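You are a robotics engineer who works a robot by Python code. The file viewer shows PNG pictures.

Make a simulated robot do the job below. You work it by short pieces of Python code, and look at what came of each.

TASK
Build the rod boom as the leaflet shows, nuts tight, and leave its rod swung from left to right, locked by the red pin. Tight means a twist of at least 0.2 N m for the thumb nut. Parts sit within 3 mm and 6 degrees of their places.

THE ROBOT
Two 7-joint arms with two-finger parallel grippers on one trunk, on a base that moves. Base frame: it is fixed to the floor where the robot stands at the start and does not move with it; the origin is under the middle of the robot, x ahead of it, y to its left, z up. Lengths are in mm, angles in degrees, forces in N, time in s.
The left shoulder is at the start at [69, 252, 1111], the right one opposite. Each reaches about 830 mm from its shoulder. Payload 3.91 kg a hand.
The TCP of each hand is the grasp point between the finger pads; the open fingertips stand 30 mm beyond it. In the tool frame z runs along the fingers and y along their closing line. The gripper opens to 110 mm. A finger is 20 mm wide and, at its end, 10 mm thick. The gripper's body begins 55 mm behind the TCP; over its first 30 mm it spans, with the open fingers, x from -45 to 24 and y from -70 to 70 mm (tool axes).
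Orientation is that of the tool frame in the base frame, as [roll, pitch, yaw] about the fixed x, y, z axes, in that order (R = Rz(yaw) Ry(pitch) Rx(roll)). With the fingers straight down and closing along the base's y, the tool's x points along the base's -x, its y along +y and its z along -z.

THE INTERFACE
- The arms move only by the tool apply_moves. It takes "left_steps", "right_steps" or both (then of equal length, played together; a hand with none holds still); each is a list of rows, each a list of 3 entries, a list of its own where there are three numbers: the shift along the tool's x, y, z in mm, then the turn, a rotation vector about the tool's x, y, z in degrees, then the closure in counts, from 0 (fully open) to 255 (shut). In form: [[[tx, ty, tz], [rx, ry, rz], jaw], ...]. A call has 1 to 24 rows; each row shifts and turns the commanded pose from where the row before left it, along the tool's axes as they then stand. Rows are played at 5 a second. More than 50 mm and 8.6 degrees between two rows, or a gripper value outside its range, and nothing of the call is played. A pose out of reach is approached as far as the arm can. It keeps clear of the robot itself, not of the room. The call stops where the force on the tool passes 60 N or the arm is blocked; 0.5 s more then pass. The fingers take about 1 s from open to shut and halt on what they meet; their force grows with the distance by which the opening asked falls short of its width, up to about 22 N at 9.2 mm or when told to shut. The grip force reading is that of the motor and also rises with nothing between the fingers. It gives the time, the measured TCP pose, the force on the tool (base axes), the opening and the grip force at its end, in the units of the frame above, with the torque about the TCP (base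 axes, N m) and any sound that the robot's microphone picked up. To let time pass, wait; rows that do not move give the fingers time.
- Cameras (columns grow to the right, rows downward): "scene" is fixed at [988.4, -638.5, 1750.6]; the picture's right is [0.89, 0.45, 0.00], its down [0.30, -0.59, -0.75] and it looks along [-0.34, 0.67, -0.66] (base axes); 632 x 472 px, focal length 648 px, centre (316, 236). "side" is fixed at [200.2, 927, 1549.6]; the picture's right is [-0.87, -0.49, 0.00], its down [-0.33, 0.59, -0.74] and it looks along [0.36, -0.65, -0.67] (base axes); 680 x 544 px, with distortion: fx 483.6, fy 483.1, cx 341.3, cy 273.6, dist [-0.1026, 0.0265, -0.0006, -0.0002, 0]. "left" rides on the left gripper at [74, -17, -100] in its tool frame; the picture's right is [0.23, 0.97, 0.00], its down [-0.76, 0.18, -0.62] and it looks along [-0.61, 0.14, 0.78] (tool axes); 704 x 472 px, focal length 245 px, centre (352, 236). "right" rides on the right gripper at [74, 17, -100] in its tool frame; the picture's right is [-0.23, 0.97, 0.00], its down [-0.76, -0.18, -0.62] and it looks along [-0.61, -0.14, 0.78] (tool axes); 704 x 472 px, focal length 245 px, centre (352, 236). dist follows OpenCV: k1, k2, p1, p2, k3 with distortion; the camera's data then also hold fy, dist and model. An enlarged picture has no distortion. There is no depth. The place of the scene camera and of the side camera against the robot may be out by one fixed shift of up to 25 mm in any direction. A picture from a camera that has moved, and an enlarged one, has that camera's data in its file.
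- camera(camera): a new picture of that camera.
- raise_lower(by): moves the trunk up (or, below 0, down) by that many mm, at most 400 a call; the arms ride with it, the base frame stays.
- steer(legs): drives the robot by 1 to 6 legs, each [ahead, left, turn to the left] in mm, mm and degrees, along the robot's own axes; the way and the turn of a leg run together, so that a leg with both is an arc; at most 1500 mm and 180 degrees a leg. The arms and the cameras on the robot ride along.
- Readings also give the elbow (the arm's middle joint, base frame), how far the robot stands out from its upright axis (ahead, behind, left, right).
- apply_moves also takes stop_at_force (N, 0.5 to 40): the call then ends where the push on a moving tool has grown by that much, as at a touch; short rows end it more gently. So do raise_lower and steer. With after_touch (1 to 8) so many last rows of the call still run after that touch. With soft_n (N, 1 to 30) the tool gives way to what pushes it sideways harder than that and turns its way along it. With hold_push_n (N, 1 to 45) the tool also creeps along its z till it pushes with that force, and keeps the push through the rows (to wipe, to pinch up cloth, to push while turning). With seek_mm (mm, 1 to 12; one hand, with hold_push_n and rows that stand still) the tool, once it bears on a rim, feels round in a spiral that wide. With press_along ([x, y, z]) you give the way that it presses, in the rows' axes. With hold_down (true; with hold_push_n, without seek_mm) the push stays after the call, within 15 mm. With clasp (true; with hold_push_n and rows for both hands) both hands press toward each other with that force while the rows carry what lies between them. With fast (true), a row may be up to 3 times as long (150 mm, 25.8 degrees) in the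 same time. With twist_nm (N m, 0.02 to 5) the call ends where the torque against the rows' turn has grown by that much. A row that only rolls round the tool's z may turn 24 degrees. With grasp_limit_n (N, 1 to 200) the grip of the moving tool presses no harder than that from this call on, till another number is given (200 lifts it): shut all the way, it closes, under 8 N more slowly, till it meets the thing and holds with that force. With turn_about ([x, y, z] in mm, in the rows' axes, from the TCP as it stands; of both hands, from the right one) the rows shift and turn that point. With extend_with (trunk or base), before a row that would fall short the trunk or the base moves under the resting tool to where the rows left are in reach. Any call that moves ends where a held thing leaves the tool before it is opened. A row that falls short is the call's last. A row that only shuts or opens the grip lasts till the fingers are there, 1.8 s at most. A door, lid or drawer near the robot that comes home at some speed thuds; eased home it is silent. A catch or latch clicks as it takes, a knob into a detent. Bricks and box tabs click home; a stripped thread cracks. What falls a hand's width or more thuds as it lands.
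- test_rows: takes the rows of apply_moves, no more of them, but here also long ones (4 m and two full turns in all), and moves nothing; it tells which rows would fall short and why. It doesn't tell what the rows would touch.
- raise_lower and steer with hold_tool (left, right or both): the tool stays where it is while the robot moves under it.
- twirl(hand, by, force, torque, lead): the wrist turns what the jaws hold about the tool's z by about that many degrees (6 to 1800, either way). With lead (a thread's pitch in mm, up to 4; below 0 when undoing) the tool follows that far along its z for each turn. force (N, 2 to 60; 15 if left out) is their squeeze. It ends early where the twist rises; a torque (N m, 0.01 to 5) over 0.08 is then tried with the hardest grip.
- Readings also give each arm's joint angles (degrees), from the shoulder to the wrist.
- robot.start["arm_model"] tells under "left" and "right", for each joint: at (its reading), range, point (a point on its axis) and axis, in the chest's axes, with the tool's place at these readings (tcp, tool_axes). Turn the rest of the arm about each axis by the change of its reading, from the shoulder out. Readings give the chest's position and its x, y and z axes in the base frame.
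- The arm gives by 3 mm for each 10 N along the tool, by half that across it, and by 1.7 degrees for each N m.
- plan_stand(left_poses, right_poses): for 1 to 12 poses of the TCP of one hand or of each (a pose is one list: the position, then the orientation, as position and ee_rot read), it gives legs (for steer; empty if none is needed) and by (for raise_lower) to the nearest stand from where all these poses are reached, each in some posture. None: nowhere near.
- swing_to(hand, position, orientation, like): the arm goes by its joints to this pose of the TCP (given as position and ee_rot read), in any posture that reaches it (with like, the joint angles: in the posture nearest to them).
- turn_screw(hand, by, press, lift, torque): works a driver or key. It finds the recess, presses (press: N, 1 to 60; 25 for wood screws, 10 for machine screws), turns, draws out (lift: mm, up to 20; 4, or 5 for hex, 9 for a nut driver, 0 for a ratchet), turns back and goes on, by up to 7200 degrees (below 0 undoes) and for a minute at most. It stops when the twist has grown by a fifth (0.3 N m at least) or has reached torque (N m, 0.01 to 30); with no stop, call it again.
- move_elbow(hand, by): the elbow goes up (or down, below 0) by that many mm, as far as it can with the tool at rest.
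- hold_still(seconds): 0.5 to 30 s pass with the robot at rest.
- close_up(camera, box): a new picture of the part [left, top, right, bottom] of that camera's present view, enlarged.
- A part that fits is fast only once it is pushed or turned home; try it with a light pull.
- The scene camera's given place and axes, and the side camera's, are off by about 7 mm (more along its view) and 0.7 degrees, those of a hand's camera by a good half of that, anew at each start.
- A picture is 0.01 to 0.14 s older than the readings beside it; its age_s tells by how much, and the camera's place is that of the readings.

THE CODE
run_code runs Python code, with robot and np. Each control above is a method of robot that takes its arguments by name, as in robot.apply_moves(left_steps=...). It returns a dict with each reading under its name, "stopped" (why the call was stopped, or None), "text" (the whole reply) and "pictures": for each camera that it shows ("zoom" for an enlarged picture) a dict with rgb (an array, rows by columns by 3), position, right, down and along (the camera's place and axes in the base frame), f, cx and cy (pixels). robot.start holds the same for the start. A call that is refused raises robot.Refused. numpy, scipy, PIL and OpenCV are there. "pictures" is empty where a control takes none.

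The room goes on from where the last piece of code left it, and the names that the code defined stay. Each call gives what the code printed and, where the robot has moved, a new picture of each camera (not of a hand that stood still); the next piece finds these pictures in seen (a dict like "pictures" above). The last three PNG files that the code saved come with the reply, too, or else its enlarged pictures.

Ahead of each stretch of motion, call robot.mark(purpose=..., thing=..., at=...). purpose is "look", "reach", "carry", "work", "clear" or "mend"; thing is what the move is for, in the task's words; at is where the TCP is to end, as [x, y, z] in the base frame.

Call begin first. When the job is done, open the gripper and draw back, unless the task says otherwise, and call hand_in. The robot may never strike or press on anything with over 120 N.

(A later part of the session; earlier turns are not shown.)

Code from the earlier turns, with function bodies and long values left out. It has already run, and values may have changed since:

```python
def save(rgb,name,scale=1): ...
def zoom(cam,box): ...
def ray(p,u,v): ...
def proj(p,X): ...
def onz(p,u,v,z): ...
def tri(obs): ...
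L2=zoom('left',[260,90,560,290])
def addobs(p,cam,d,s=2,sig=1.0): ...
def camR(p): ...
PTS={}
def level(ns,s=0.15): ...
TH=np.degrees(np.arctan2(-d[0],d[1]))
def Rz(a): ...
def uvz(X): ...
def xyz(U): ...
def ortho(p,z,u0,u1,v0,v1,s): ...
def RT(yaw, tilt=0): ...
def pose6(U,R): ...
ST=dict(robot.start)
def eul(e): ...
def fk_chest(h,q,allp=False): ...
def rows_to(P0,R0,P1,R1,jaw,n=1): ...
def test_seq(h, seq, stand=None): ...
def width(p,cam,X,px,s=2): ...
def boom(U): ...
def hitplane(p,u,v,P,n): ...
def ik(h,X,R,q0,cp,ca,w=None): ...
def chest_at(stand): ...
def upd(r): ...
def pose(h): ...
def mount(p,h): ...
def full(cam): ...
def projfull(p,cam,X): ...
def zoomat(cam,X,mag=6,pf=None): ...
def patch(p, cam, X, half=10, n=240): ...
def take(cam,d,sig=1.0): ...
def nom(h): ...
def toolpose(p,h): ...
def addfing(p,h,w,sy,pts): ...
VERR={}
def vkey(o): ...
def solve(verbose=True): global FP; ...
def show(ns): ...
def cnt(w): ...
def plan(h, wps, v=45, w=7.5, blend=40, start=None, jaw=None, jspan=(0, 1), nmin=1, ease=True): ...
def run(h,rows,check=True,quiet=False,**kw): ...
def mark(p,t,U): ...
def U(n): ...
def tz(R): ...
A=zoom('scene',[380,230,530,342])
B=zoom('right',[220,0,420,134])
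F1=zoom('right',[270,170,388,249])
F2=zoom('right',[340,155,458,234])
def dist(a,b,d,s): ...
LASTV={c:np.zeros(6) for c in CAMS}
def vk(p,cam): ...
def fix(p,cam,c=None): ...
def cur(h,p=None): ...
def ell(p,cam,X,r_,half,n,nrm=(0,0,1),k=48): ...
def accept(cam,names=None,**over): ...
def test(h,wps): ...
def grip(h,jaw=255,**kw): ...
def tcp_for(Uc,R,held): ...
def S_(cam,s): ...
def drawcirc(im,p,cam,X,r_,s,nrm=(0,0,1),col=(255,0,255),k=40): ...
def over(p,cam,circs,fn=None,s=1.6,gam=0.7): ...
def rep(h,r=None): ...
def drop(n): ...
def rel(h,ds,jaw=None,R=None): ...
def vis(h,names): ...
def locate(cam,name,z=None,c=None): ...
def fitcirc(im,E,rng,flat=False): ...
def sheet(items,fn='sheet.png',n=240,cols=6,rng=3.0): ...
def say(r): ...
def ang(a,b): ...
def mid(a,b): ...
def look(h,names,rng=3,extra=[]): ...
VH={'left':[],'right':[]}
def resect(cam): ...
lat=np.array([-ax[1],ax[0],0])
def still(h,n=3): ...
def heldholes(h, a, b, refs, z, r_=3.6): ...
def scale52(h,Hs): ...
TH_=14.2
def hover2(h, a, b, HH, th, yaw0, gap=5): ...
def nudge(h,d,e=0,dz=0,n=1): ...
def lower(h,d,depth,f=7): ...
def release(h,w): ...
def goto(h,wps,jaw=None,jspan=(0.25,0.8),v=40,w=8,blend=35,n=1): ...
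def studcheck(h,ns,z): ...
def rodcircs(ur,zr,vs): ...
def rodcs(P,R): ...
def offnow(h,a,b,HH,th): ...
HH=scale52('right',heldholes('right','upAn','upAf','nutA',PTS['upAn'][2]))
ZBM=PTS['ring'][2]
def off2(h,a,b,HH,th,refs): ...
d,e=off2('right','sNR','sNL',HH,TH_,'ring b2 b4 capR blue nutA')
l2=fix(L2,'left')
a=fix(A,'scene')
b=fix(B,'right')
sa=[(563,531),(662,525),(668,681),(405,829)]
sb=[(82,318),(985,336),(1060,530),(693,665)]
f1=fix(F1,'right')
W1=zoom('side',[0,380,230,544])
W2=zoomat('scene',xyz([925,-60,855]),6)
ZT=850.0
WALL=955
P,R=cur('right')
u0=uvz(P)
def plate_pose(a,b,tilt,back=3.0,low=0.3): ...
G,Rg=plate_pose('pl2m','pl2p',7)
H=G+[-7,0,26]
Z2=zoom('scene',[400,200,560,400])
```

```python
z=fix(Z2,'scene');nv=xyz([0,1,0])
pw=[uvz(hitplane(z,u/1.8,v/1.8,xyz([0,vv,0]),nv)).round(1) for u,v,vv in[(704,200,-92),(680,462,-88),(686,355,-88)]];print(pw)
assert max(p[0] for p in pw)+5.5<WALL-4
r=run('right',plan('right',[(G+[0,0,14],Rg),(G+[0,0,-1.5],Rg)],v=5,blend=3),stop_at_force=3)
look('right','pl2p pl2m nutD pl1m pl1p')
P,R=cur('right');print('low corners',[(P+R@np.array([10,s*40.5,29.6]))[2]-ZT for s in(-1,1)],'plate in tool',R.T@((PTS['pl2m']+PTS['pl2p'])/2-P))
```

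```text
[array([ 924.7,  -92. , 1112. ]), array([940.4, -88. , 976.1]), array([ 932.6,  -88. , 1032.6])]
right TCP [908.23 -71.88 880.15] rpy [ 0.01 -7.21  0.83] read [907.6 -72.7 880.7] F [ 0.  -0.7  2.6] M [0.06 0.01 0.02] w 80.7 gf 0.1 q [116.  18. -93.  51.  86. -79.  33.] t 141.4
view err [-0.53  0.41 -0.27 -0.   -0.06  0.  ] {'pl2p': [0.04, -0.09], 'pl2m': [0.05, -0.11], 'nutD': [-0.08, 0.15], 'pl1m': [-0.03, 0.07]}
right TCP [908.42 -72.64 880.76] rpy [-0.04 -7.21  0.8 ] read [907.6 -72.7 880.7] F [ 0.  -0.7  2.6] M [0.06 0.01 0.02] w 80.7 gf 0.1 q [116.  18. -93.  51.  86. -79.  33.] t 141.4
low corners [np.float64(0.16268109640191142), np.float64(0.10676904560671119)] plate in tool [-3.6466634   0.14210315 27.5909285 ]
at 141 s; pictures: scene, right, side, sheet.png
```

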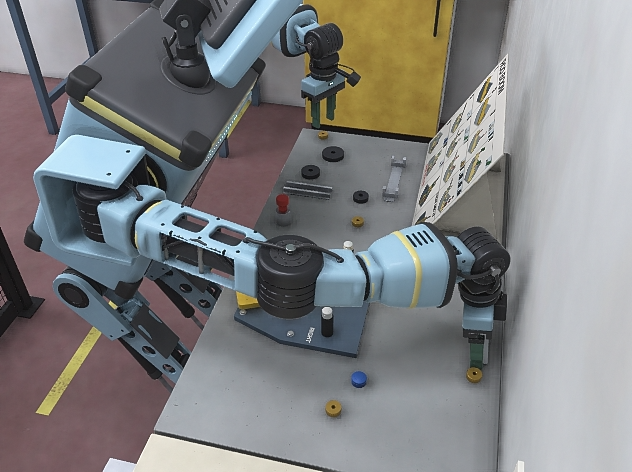

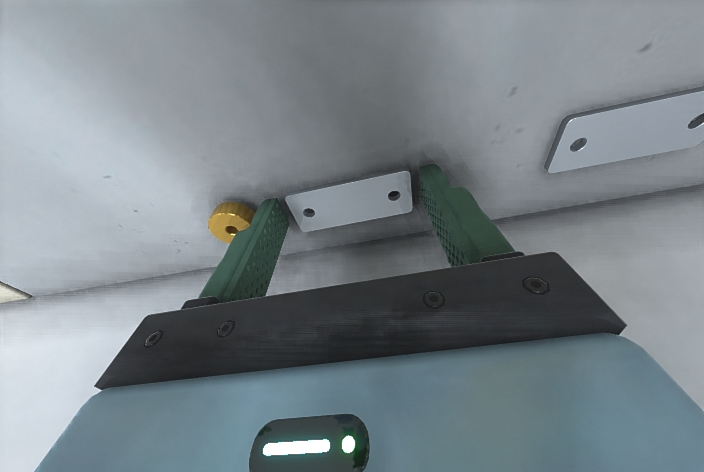

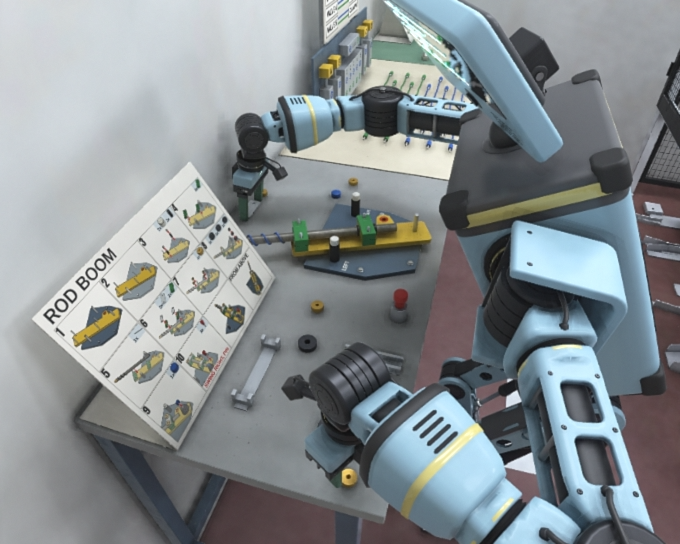

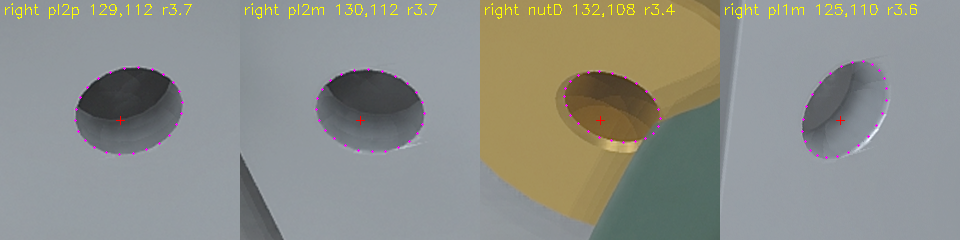

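```python
r=run('right',rel('right',[[0,0,0.4]],jaw=cnt(78))+[[[0,0,0],[0,0,0],255]],check=False)
HH=heldholes('right','pl2m','pl2p','nutD pl1m pl1p',PTS['pl2m'][2],3.7)
P,R=cur('right');u0=uvz(P);Rlev=R.copy();NT=R.T@np.array([0,0,-1.])
mark('carry','cover plate to the near studs',mid('sNL','sNR')+[0,0,20])
r=run('right',plan('right',[(u0+[-12,0,35],R)],v=12))
def platecs(h,HH):
    P,R=cur(h);n=R@NT;return P,R,n
def drawplate(h,HH,cams):
    P,R,n=platecs(h,HH);c=P+R@HH.mean(0);ey=R@(HH[1]-HH[0]);ey/=np.linalg.norm(ey);ex=np.cross(ey,n);ims=[]
    for cam in cams:
        Z=zoomat(cam,c,4.5 if cam==h else 6);cs=[(P+R@x,3.7,n) for x in HH]+[(c+sx*11*ex+sy*32*ey+k*n,4,n) for sx in(-1,1) for sy in(-1,1) for k in(0,)]
        ims.append(over(Z,cam,cs,s=1.2)[:566])
    save(np.hstack(ims),'z.png')
drawplate('right',HH,['right','side'])
```

```text
right TCP [908.23 -71.92 880.16] rpy [ 0.03 -7.31  0.81] read [907.5 -72.7 880.7] F [ 0.7 -0.7  2.2] M [0.01 0.05 0.  ] w 71.1 gf 22.1 q [116.  18. -93.  51.  86. -79.  33.] t 142.7
view err [-0.66  0.45 -0.09 -0.   -0.01  0.01] {'nutD': [-0.01, -0.0], 'pl1m': [-0.0, 0.01]}
holes in tool [[-3.77, -26.08, 27.46], [-3.77, 26.1, 27.48]] spacing 52.17
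right TCP [896.72 -73.45 915.36] rpy [-0.05 -7.32  0.75] read [895.8 -72.7 915.6] F [-0.6 -0.3 -2. ] M [-0.01  0.01  0.  ] w 71.1 gf 22.1 q [118.  21. -92.  58.  86. -82.  36.] t 144.0
at 144 s; pictures: scene, right, side, sheet.png, z.png
```

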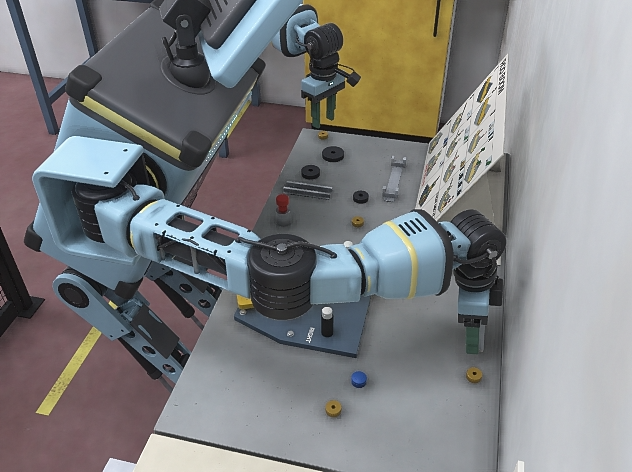

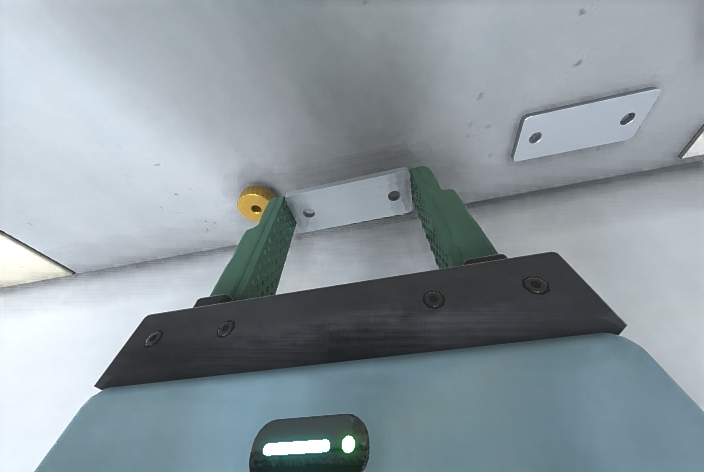

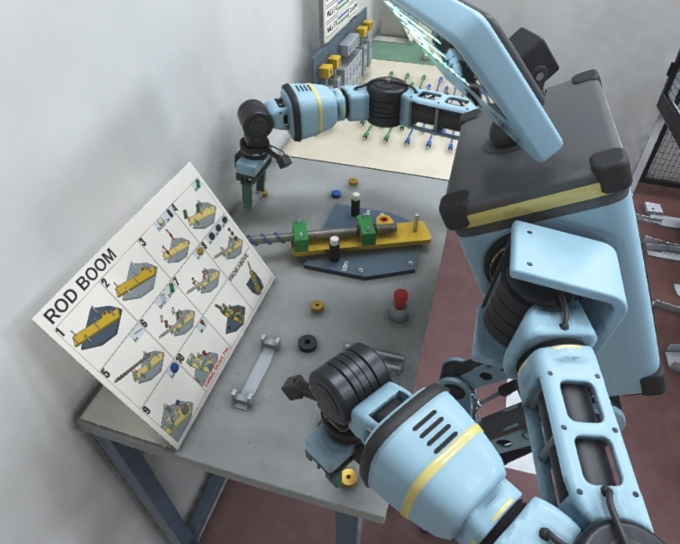

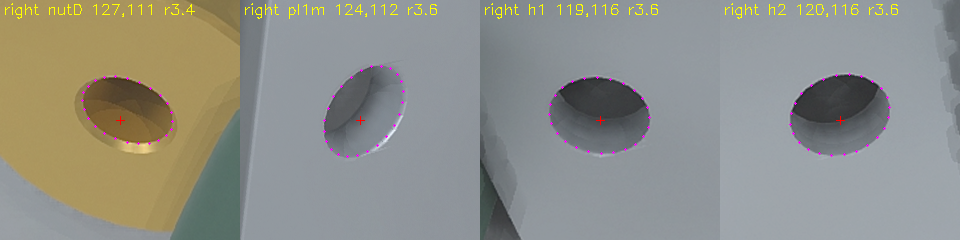

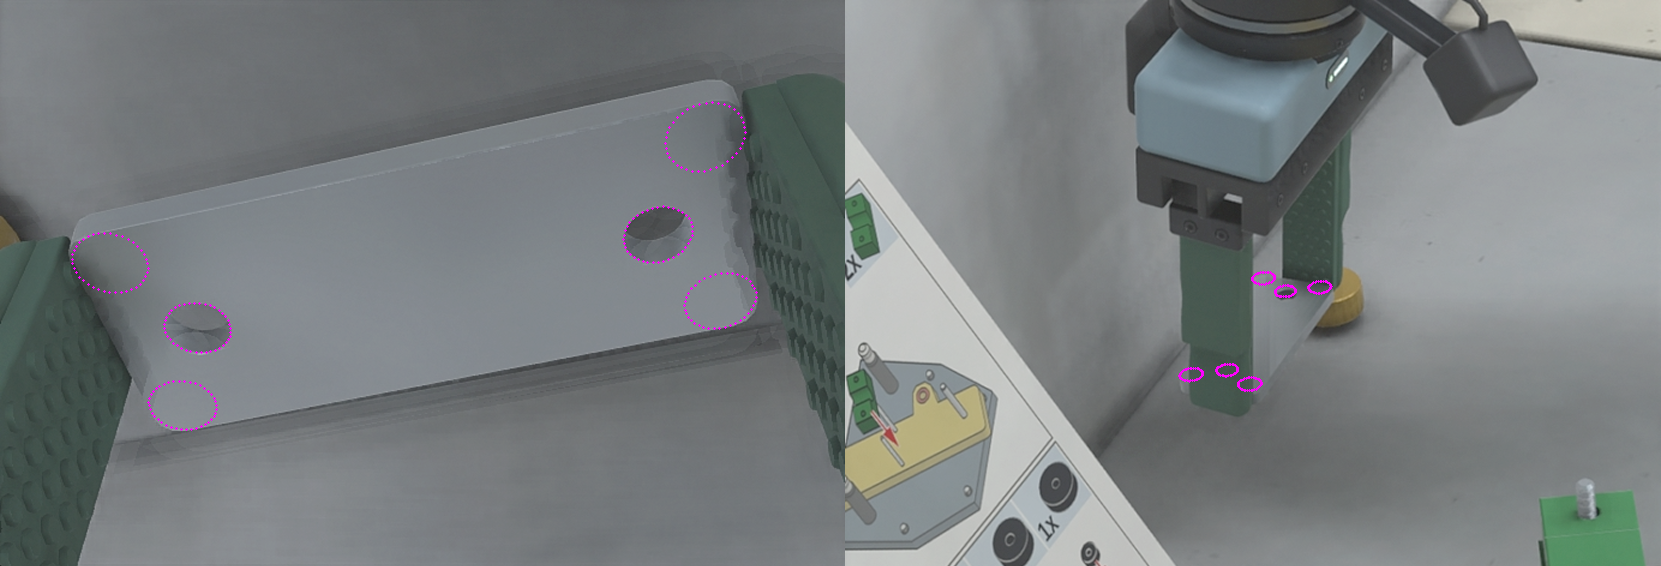

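```python
def hover2(h,a,b,HH,th,Rlev,gap=5,turn=0):
    R=Rz(turn)@Rlev;dh=Rz(-TH)@R@(HH[1]-HH[0]);ds=U(b)-U(a)
    e=(np.degrees(np.arctan2(ds[1],ds[0])-np.arctan2(dh[1],dh[0]))+90)%180-90;R=Rz(e)@R
    return tcp_for(mid(a,b)+[0,0,gap+th],R,HH.mean(0)),R
def off2(h,a,b,HH,th,refs):
    P,R=cur(h);PTS['h1'],PTS['h2']=P+R@HH[0],P+R@HH[1]
    look(h,refs,extra=[(h,'h1'),(h,'h2')])
    P,R=cur(h);Hs=np.array([R.T@(locate(h,n,z=(P+R@HH[i])[2])-P) for i,n in enumerate(('h1','h2'))]);print('holes now',Hs.round(2).tolist())
    W=[uvz(P+R@(x+NT*th)) for x in Hs];S=[U(a),U(b)]
    if np.linalg.norm(W[0]-S[0])>np.linalg.norm(W[0]-S[1]): S=S[::-1]
    print('offsets',(W[0]-S[0]).round(2),(W[1]-S[1]).round(2))
    d=(S[0]+S[1]-W[0]-W[1])/2;dh=W[1]-W[0];ds=S[1]-S[0]
    e=(np.degrees(np.arctan2(ds[1],ds[0])-np.arctan2(dh[1],dh[0]))+90)%180-90;print('shift',d.round(2),'turn',round(e,2));return d,e
HH=scale52('right',HH)
Hp,Rp=hover2('right','sNR','sNL',HH,4,Rlev);P,R=cur('right');u0=uvz(P)
r=goto('right',[(u0+[-60,5,72],Rz(5)@Rlev),(Hp+[8,-3,24],Rp),(Hp,Rp)],v=32,n=2)
d,e=off2('right','sNR','sNL',HH,4,'ring b1 b2 b4 capR capL blue nutB nutA')
```

```text
right TCP [585.66  -9.76 963.97] rpy [ 0.54 -7.44 25.14] read [585.  -10.5 964.5] F [ 0.5  0.2 -0.7] M [ 0.   -0.03 -0.03] w 71.1 gf 22.1 q [124.  40. -88. 134.  90. -88.  70.] t 147.2
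  STOP None {'right_mean force': [0.44, 0.12, -0.79]}
view err [ 0.95 -0.09  0.36  0.03 -0.08 -0.  ] {'ring': [-0.03, -0.03], 'b2': [-0.12, -0.18], 'b4': [-0.16, -0.17], 'capR': [0.25, 0.11], 'capL': [0.22, 0.4], 'blue': [0.08, 0.13], 'nutB': [-0.12, 0.04], 'nutA': [0.01, -0.16]}
right TCP [585.69  -8.74 963.65] rpy [ 0.49 -7.41 25.12] read [585.  -10.5 964.5] F [ 0.5  0.2 -0.7] M [ 0.   -0.03 -0.03] w 71.1 gf 22.1 q [124.  40. -88. 134.  90. -88.  70.] t 147.2
holes now [[-3.67, -26.0, 27.22], [-3.63, 26.07, 27.23]]
offsets [-0.63  3.05  4.75] [-0.77  3.    5.2 ]
shift [ 0.7  -3.02 -4.98] turn -0.15
at 147 s; pictures: scene, right, side, sheet.png
```

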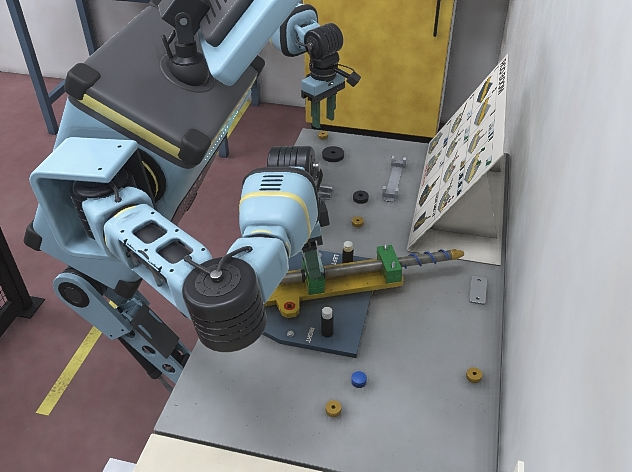

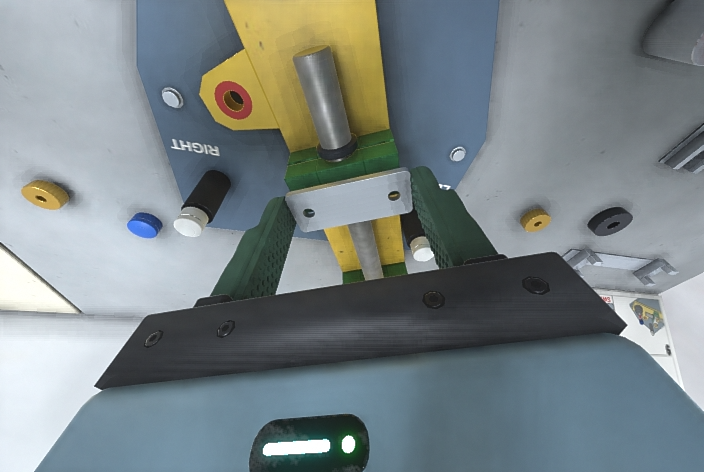

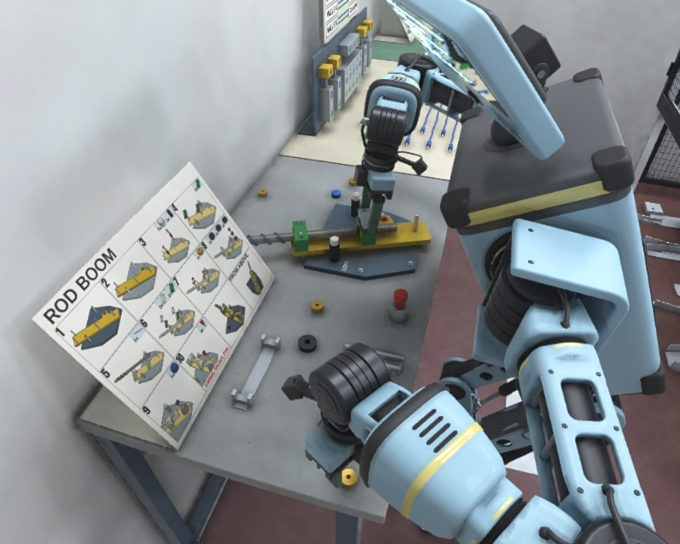

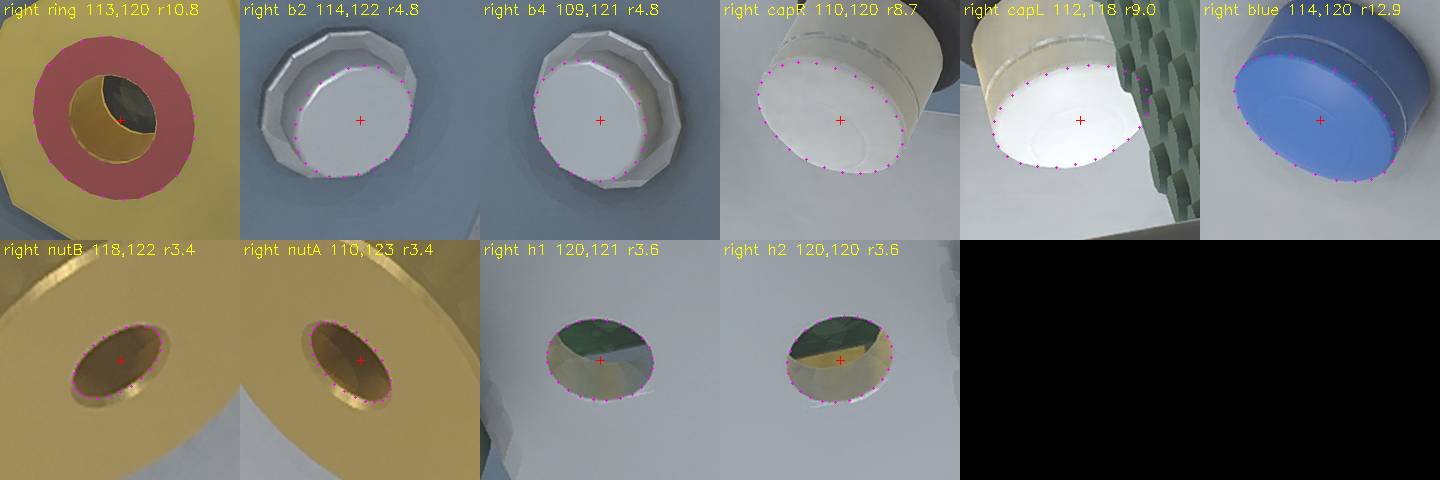

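```python
r=nudge('right',d,e,-2.0)
d,e=off2('right','sNR','sNL',HH,4,'ring b2 b4 capR blue nutB nutA')
if np.hypot(d[0],d[1])>0.8:
    r=nudge('right',d,e,-0.5)
    d,e=off2('right','sNR','sNL',HH,4,'ring b2 b4 capR blue nutB nutA')
if np.hypot(d[0],d[1])<0.8:
    dep=-d[2]+11.0
    r=run('right',rel('right',[[d[0],d[1],-1.5],[0,0,-2]]+[[0,0,-(dep-3.5)/4]]*4),stop_at_force=3.5)
    P,R=cur('right');print('bottom over boom',(P+R@HH.mean(0))[2]-4-ZBM)
    drawplate('right',HH,['right','side'])
```

```text
view err [0.24 0.04 0.85 0.01 0.05 0.03] {'ring': [-0.02, 0.01], 'b2': [-0.07, -0.13], 'b4': [-0.15, -0.17], 'capR': [0.23, 0.11], 'blue': [0.09, 0.16], 'nutB': [-0.01, 0.14], 'nutA': [0.0, -0.14]}
right TCP [587.06 -11.95 961.18] rpy [ 0.53 -7.41 25.1 ] read [584.5 -12.  961.1] F [ 0.1 -0.  -0.6] M [-0.02 -0.01  0.02] w 71.1 gf 22.1 q [123.  40. -88. 134.  89. -88.  69.] t 147.8
holes now [[-3.67, -26.0, 27.22], [-3.63, 26.07, 27.23]]
offsets [ 0.73 -0.14  2.26] [ 0.61 -0.19  2.74]
shift [-0.67  0.17 -2.5 ] turn -0.14
right TCP [585.89 -13.86 949.12] rpy [ 0.4  -7.36 25.11] read [585.5 -13.6 948.6] F [-0.1 -0.5 -1.1] M [0. 0. 0.] w 71.1 gf 22.6 q [123.  40. -90. 135.  87. -86.  69.] t 149.3
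bottom over boom 34.44774703964595
at 149 s; pictures: scene, right, side, sheet.png, z.png
```

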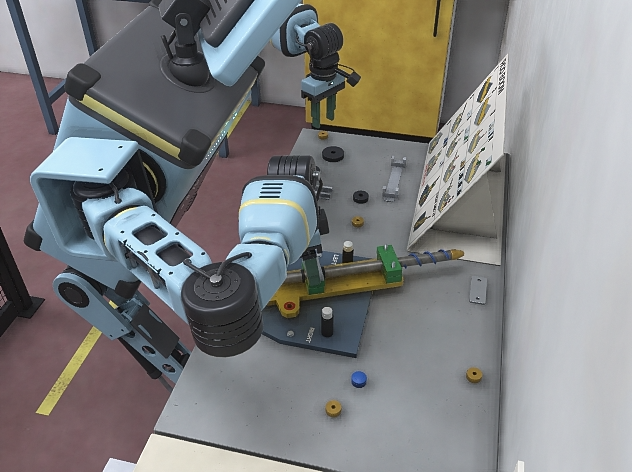

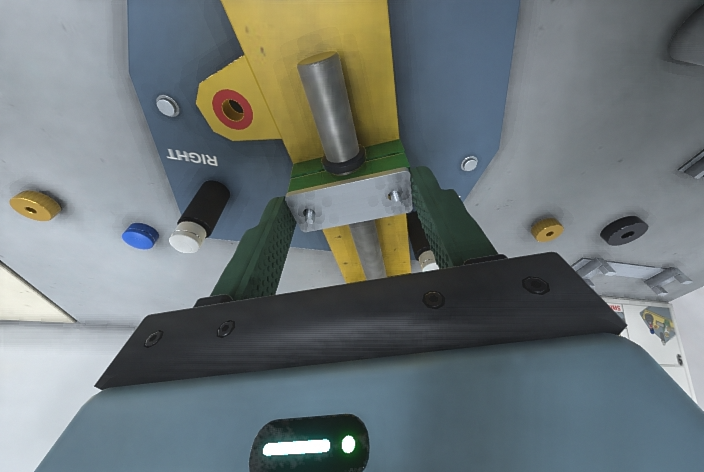

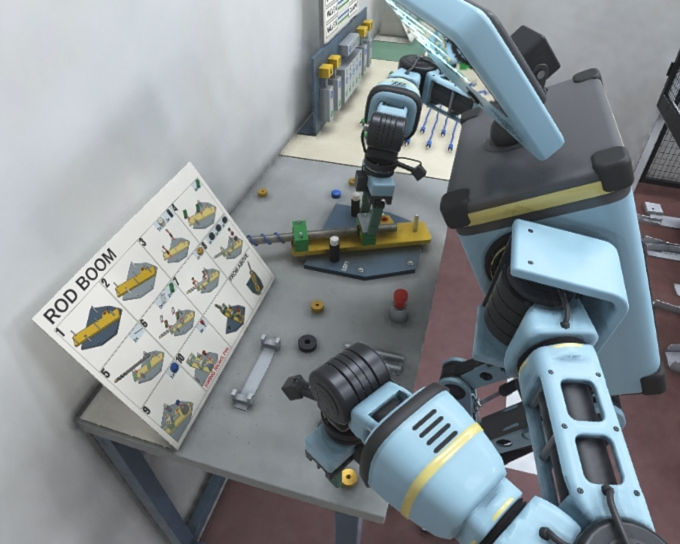

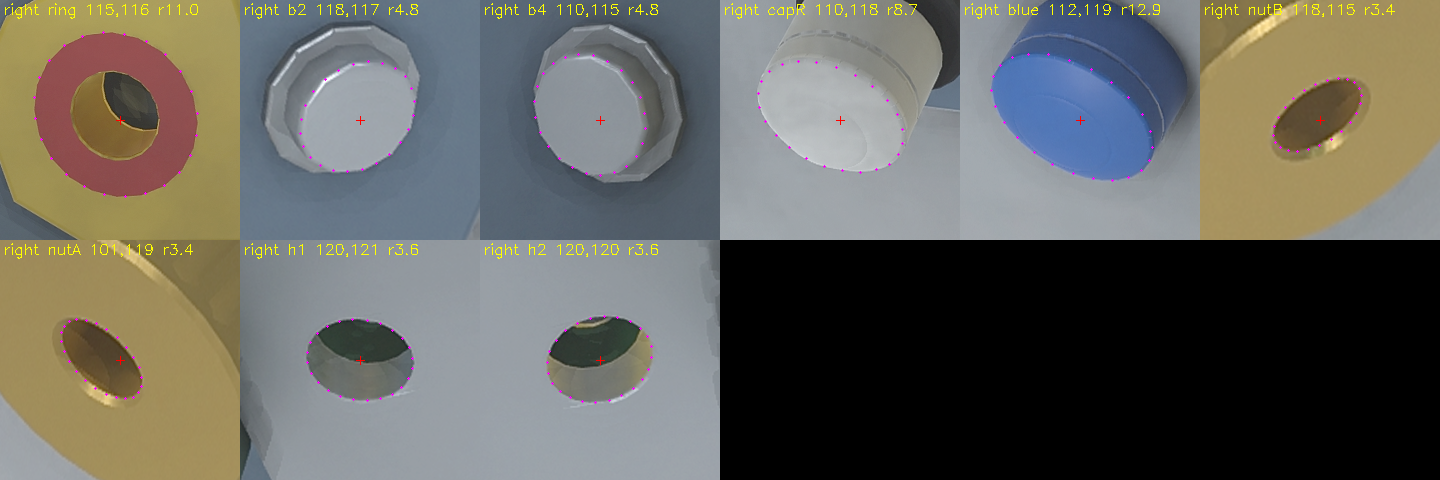

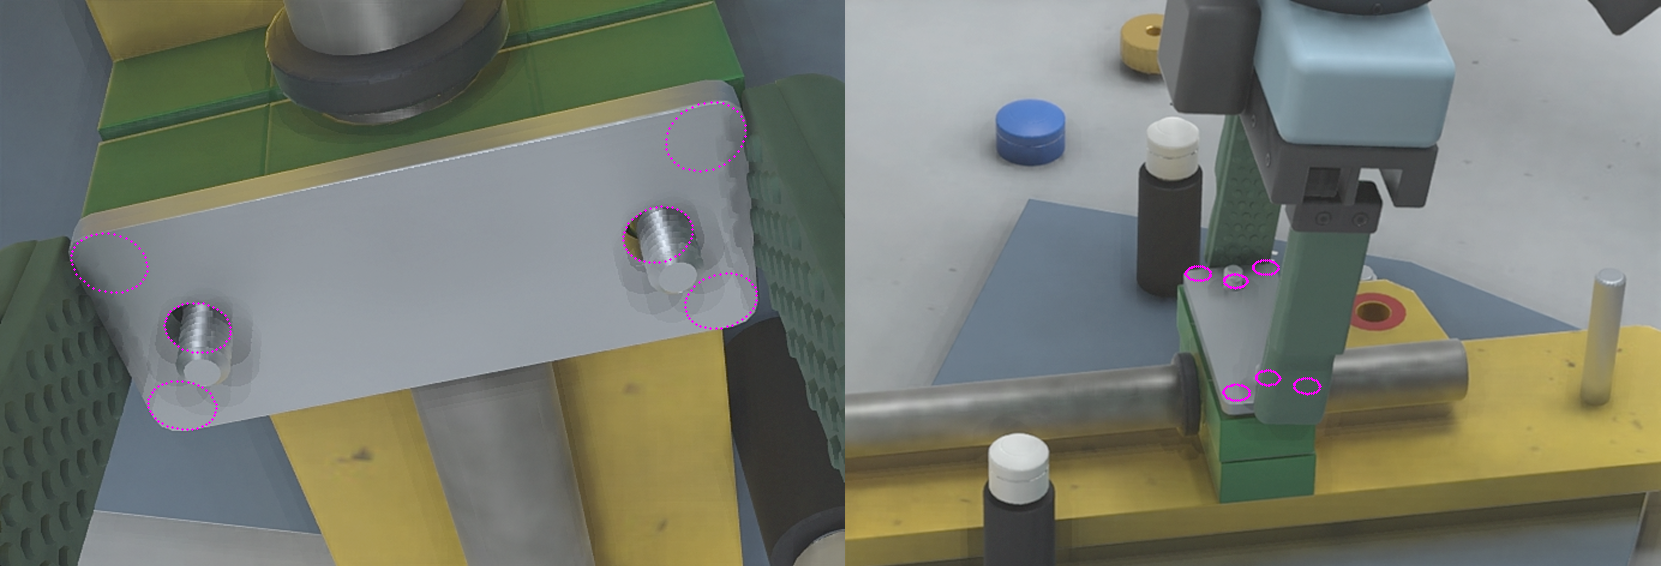

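```python
P,R=cur('right');u0=uvz(P)
G,Rg=plate_pose('pl1m','pl1p',7);H=G+[-3,0,26];print(G)
mark('reach','second cover plate',G)
release('right',81)
r=goto('right',[(u0+[0,0,45],R),(H+[-2,0,82],Rg),(H,Rg)],v=32,blend=25)
look('right','pl1m pl1p nutD')
Z2=zoom('scene',[390,160,550,320]);save(Z2['rgb'],'z.png',1.8)
```

```text
[898.78998092  73.20799115 880.89805952]
right TCP [895.42  72.46 908.05] rpy [ 0.43 -7.11  0.12] read [893.7  71.6 906.9] F [ 0.4  0.1 -0.3] M [ 0.01 -0.01  0.  ] w 81.3 gf 0.0 q [116.  -1. -90.  39.  84. -83.  40.] t 153.7
view err [ 0.39 -0.99  0.83  0.01  0.01  0.04] {'pl1m': [0.0, 0.0], 'pl1p': [-0.0, 0.01], 'nutD': [0.0, -0.02]}
right TCP [895.34  73.04 906.83] rpy [ 0.47 -7.12  0.12] read [893.7  71.6 906.9] F [ 0.4  0.1 -0.3] M [ 0.01 -0.01  0.  ] w 81.3 gf 0.0 q [116.  -1. -90.  39.  84. -83.  40.] t 153.7
at 154 s; pictures: scene, right, side, sheet.png, z.png
```

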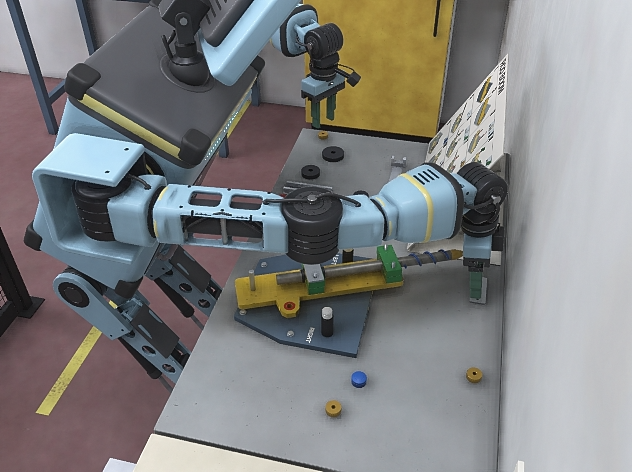

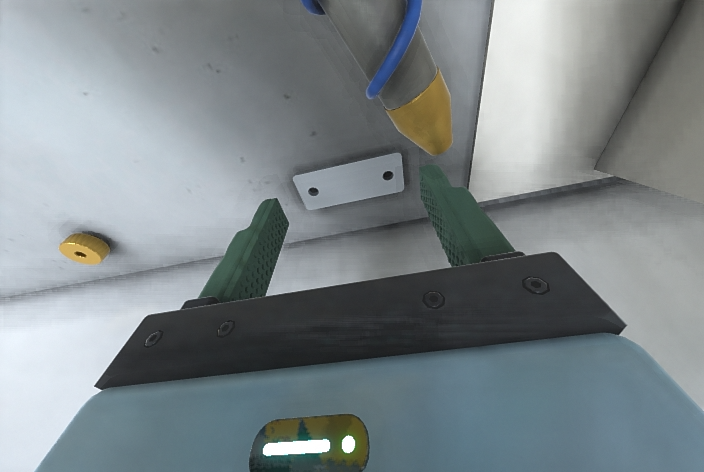

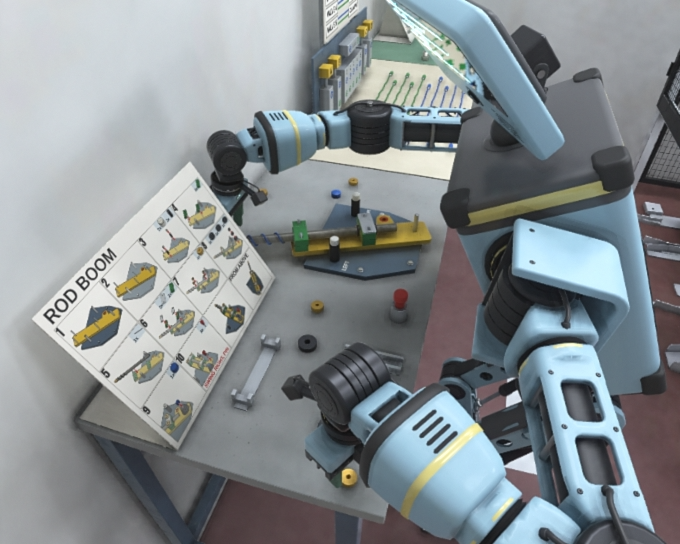

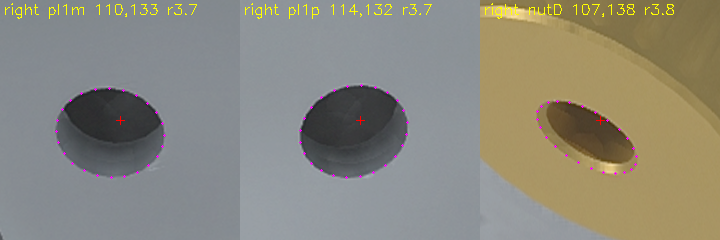

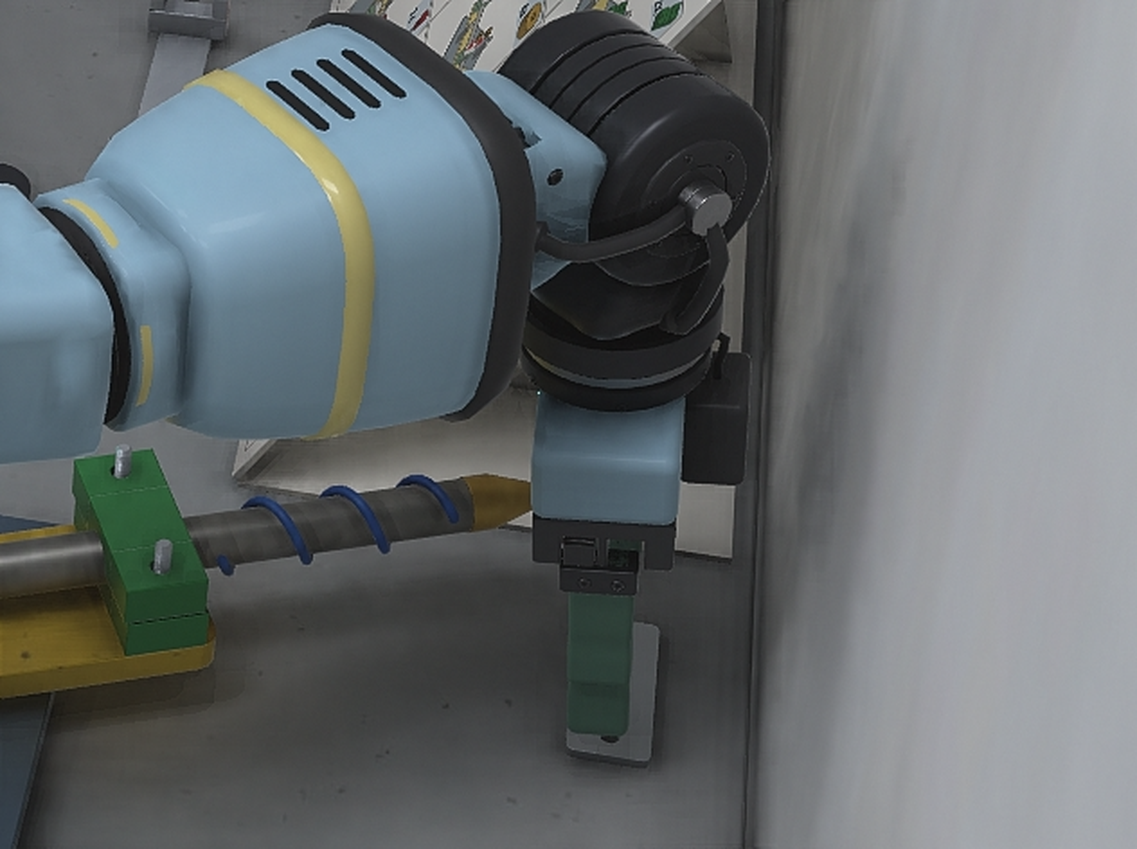

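```python
r=run('right',plan('right',[(G+[0,0,14],Rg),(G+[0,0,-1.5],Rg)],v=5,blend=3),stop_at_force=3)
look('right','pl1m pl1p nutD')
P,R=cur('right');lc=[(P+R@np.array([10,s*40.5,29.6]))[2]-ZT for s in(-1,1)];print('low corners',lc,'plate in tool',R.T@((PTS['pl1m']+PTS['pl1p'])/2-P))
assert max(lc)<1.2
r=run('right',rel('right',[[0,0,0.3 if ST['right_ft_force'][2]>1.5 else 0]],jaw=cnt(78))+[[[0,0,0],[0,0,0],255]],check=False)
HH=scale52('right',heldholes('right','pl1m','pl1p','nutD',PTS['pl1m'][2],3.7))
P,R=cur('right');u0=uvz(P);Rlev=R.copy();NT=R.T@np.array([0,0,-1.])
```

```text
right TCP [899.4   71.12 881.24] rpy [-0.05 -6.85 -0.33] read [897.1  71.4 881.8] F [-0.3 -0.7  0.5] M [-0.02  0.    0.01] w 81.3 gf 0.1 q [114.  -4. -90.  34.  83. -81.  38.] t 155.7
view err [ 0.03 -0.57  0.62  0.   -0.   -0.  ] {'pl1m': [0.03, 0.01], 'pl1p': [-0.03, -0.01], 'nutD': [-0.0, -0.0]}
right TCP [899.28  71.15 880.63] rpy [-0.05 -6.86 -0.32] read [897.1  71.4 881.8] F [-0.3 -0.7  0.5] M [-0.02  0.    0.01] w 81.3 gf 0.1 q [114.  -4. -90.  34.  83. -81.  38.] t 155.7
low corners [np.float64(0.08074928154644567), np.float64(0.010368660952735809)] plate in tool [-2.87072635  2.11200399 27.30652061]
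right TCP [899.32  71.31 881.01] rpy [-0.06 -6.84 -0.34] read [897.1  71.5 881.8] F [-0.1  1.2  0.2] M [-0.03  0.02  0.02] w 71.3 gf 22.4 q [114.  -4. -90.  34.  83. -81.  38.] t 156.9
  STOP None {'right_mean force': [-0.13, 0.3, 0.37]}
view err [ 0.32 -0.6   0.5   0.01  0.01  0.01] {'nutD': [0.0, -0.01]}
holes in tool [[-3.1, -25.99, 27.44], [-2.98, 26.09, 27.38]] spacing 52.08
at 157 s; pictures: scene, right, side, sheet.png
```

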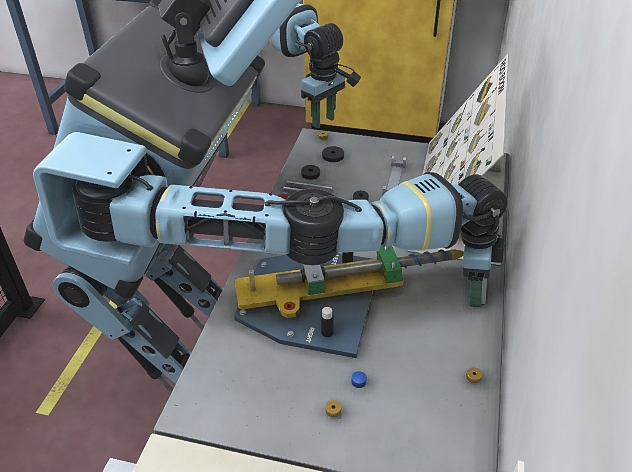

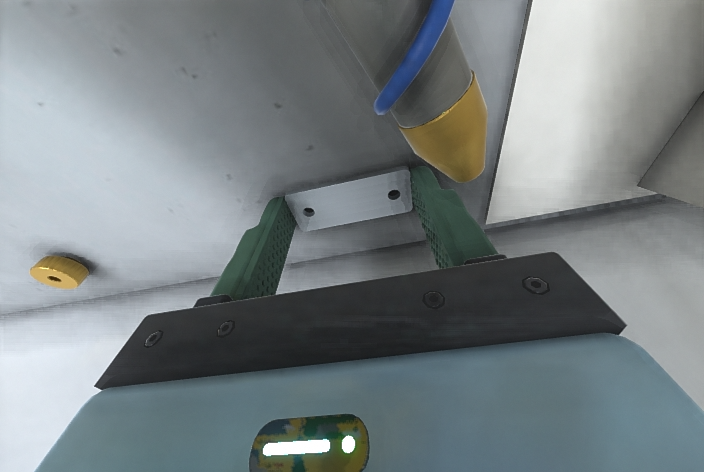

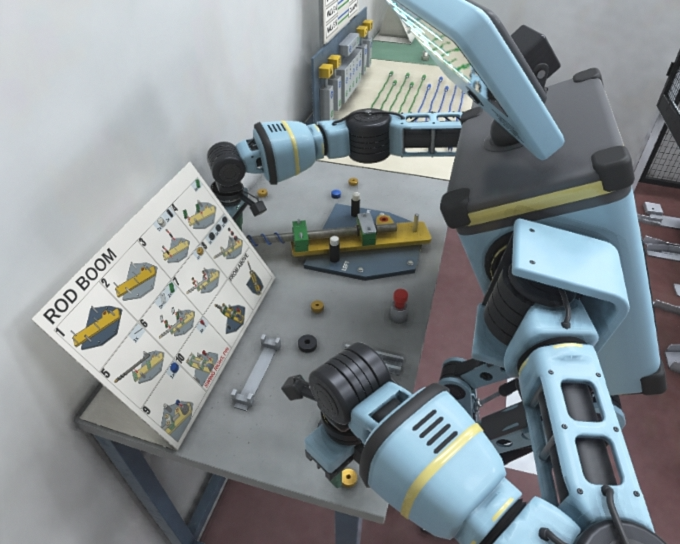

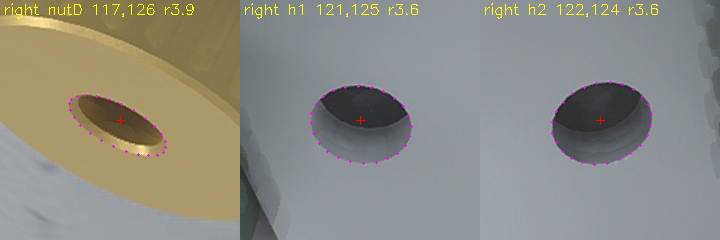

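```python
sheet(S_('side','sFL sFR sNL sNR ring')+S_('scene','sFL sFR sNL sNR'),fn='a.png',rng=2,cols=9,n=160)
Hp,Rp=hover2('right','sFR','sFL',HH,4,Rlev)
mark('carry','second cover plate to the far studs',Hp+[0,0,-16])
r=goto('right',[(u0+[-1,-3,100],Rlev),(Hp+[5,0,22],Rp),(Hp,Rp)],v=28,blend=25,n=2)
d,e=off2('right','sFR','sFL',HH,4,'b2 b4 capR capL blue nutB nutA nutD dS')
drawplate('right',HH,['right','side'])
```

```text
right TCP [723.51  53.08 962.94] rpy [-0.21 -6.89 25.2 ] read [722.5  53.7 964.7] F [ 0.6 -0.1 -0.6] M [-0.   -0.02  0.02] w 71.3 gf 22.0 q [124.  24. -90. 100.  89. -87.  51.] t 159.8
  STOP None {'right_mean force': [-0.19, 0.58, -0.56]}
view err [ 0.93  0.42  0.17  0.02 -0.08 -0.03] {'capL': [0.06, 0.09], 'nutB': [-0.02, -0.07], 'nutD': [-0.03, -0.01]}
right TCP [723.7   53.55 963.75] rpy [-0.29 -6.86 25.18] read [722.5  53.7 964.7] F [ 0.6 -0.1 -0.6] M [-0.   -0.02  0.02] w 71.3 gf 22.0 q [124.  24. -90. 100.  89. -87.  51.] t 159.8
holes now [[-3.01, -25.94, 27.32], [-2.91, 26.07, 27.26]]
offsets [0.69 1.12 4.82] [0.55 0.95 4.63]
shift [-0.62 -1.03 -4.72] turn -0.22
at 160 s; pictures: scene, right, side, a.png, sheet.png, z.png
```

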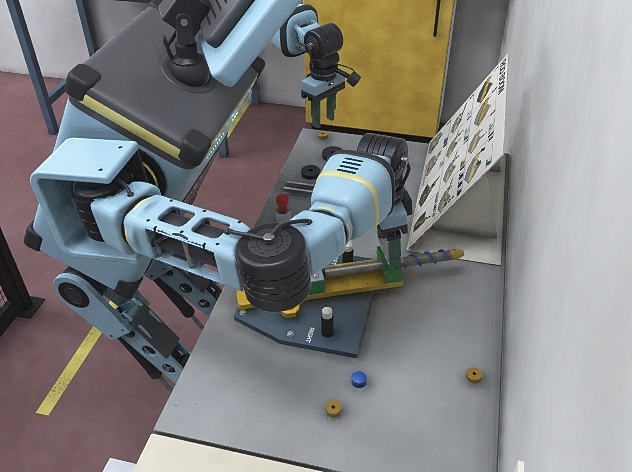

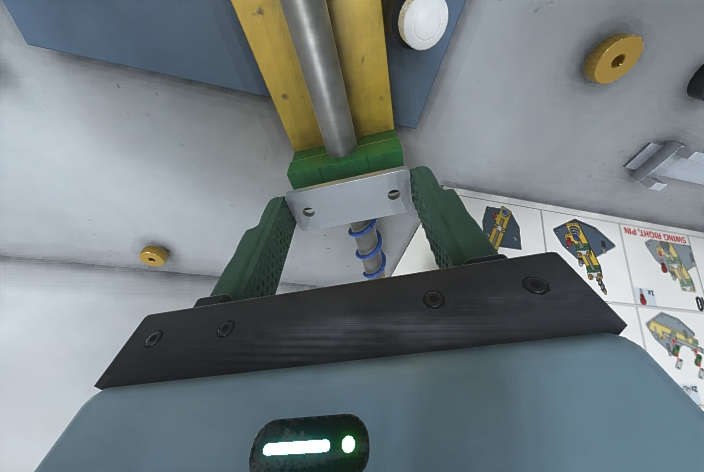

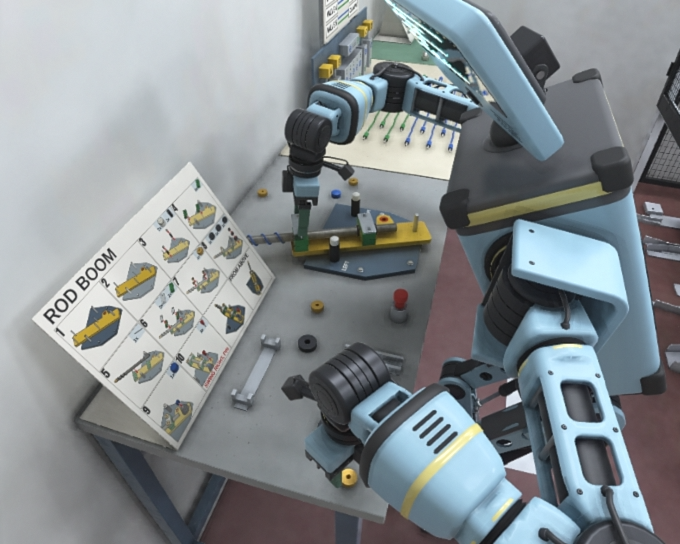

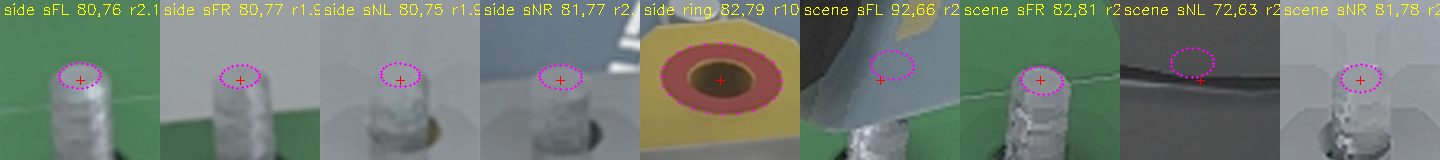

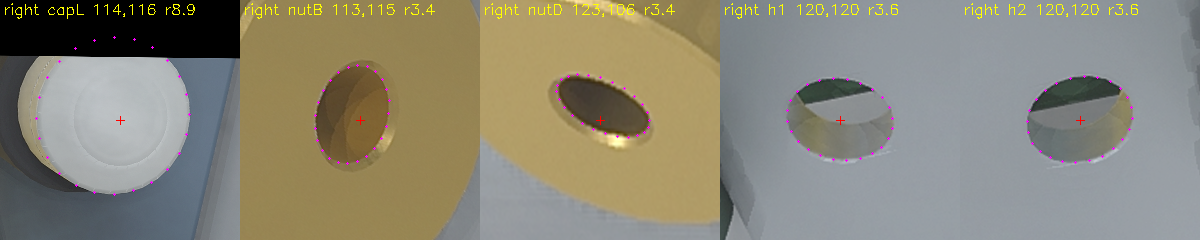

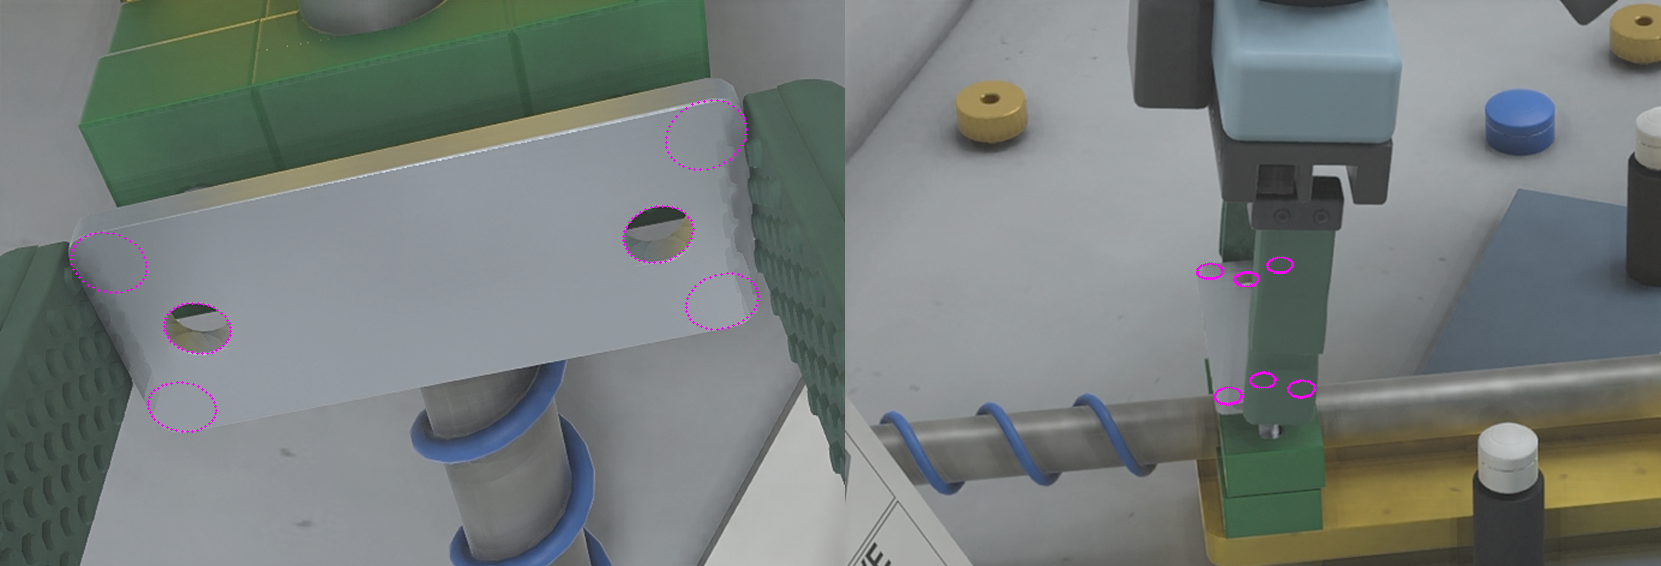

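```python
for n in('sFL','sFR'): PTS[n]=PTS[n]-xyz(0.2*lat)
r=nudge('right',d-0.2*lat,e,-2.0)
refs='capL nutB nutD dS'
d,e=off2('right','sFR','sFL',HH,4,refs)
if np.hypot(d[0],d[1])>0.8:
    r=nudge('right',d,e,-0.5)
    d,e=off2('right','sFR','sFL',HH,4,refs)
if np.hypot(d[0],d[1])<0.8:
    dep=-d[2]+11.3
    r=run('right',rel('right',[[d[0],d[1],-1.5],[0,0,-2]]+[[0,0,-(dep-3.5)/4]]*4),stop_at_force=3.5)
    P,R=cur('right');print('bottom over boom',(P+R@HH.mean(0))[2]-4-ZBM)
    drawplate('right',HH,['right','side'])
```

```text
view err [ 1.27 -0.92  0.04  0.08 -0.1  -0.06] {'capL': [0.08, 0.16], 'nutB': [-0.03, -0.14], 'nutD': [-0.04, -0.02]}
right TCP [723.34  52.19 962.16] rpy [-0.27 -6.84 25.18] read [723.1  51.7 962.2] F [-0.5 -0.5 -0.6] M [-0.01  0.   -0.02] w 71.3 gf 21.5 q [123.  24. -90. 100.  89. -87.  51.] t 160.4
holes now [[-3.01, -25.94, 27.32], [-2.91, 26.07, 27.26]]
offsets [ 0.24 -0.05  3.21] [ 0.09 -0.22  3.06]
shift [-0.17  0.14 -3.13] turn -0.22
right TCP [722.97  51.05 947.02] rpy [-0.23 -6.76 25.18] read [722.7  50.7 948.1] F [-0.2  0.7 -0.7] M [-0.02 -0.01 -0.04] w 71.3 gf 22.4 q [122.  24. -90. 101.  88. -86.  51.] t 162.0
bottom over boom 32.12349235056888
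at 162 s; pictures: scene, right, side, sheet.png, z.png
```

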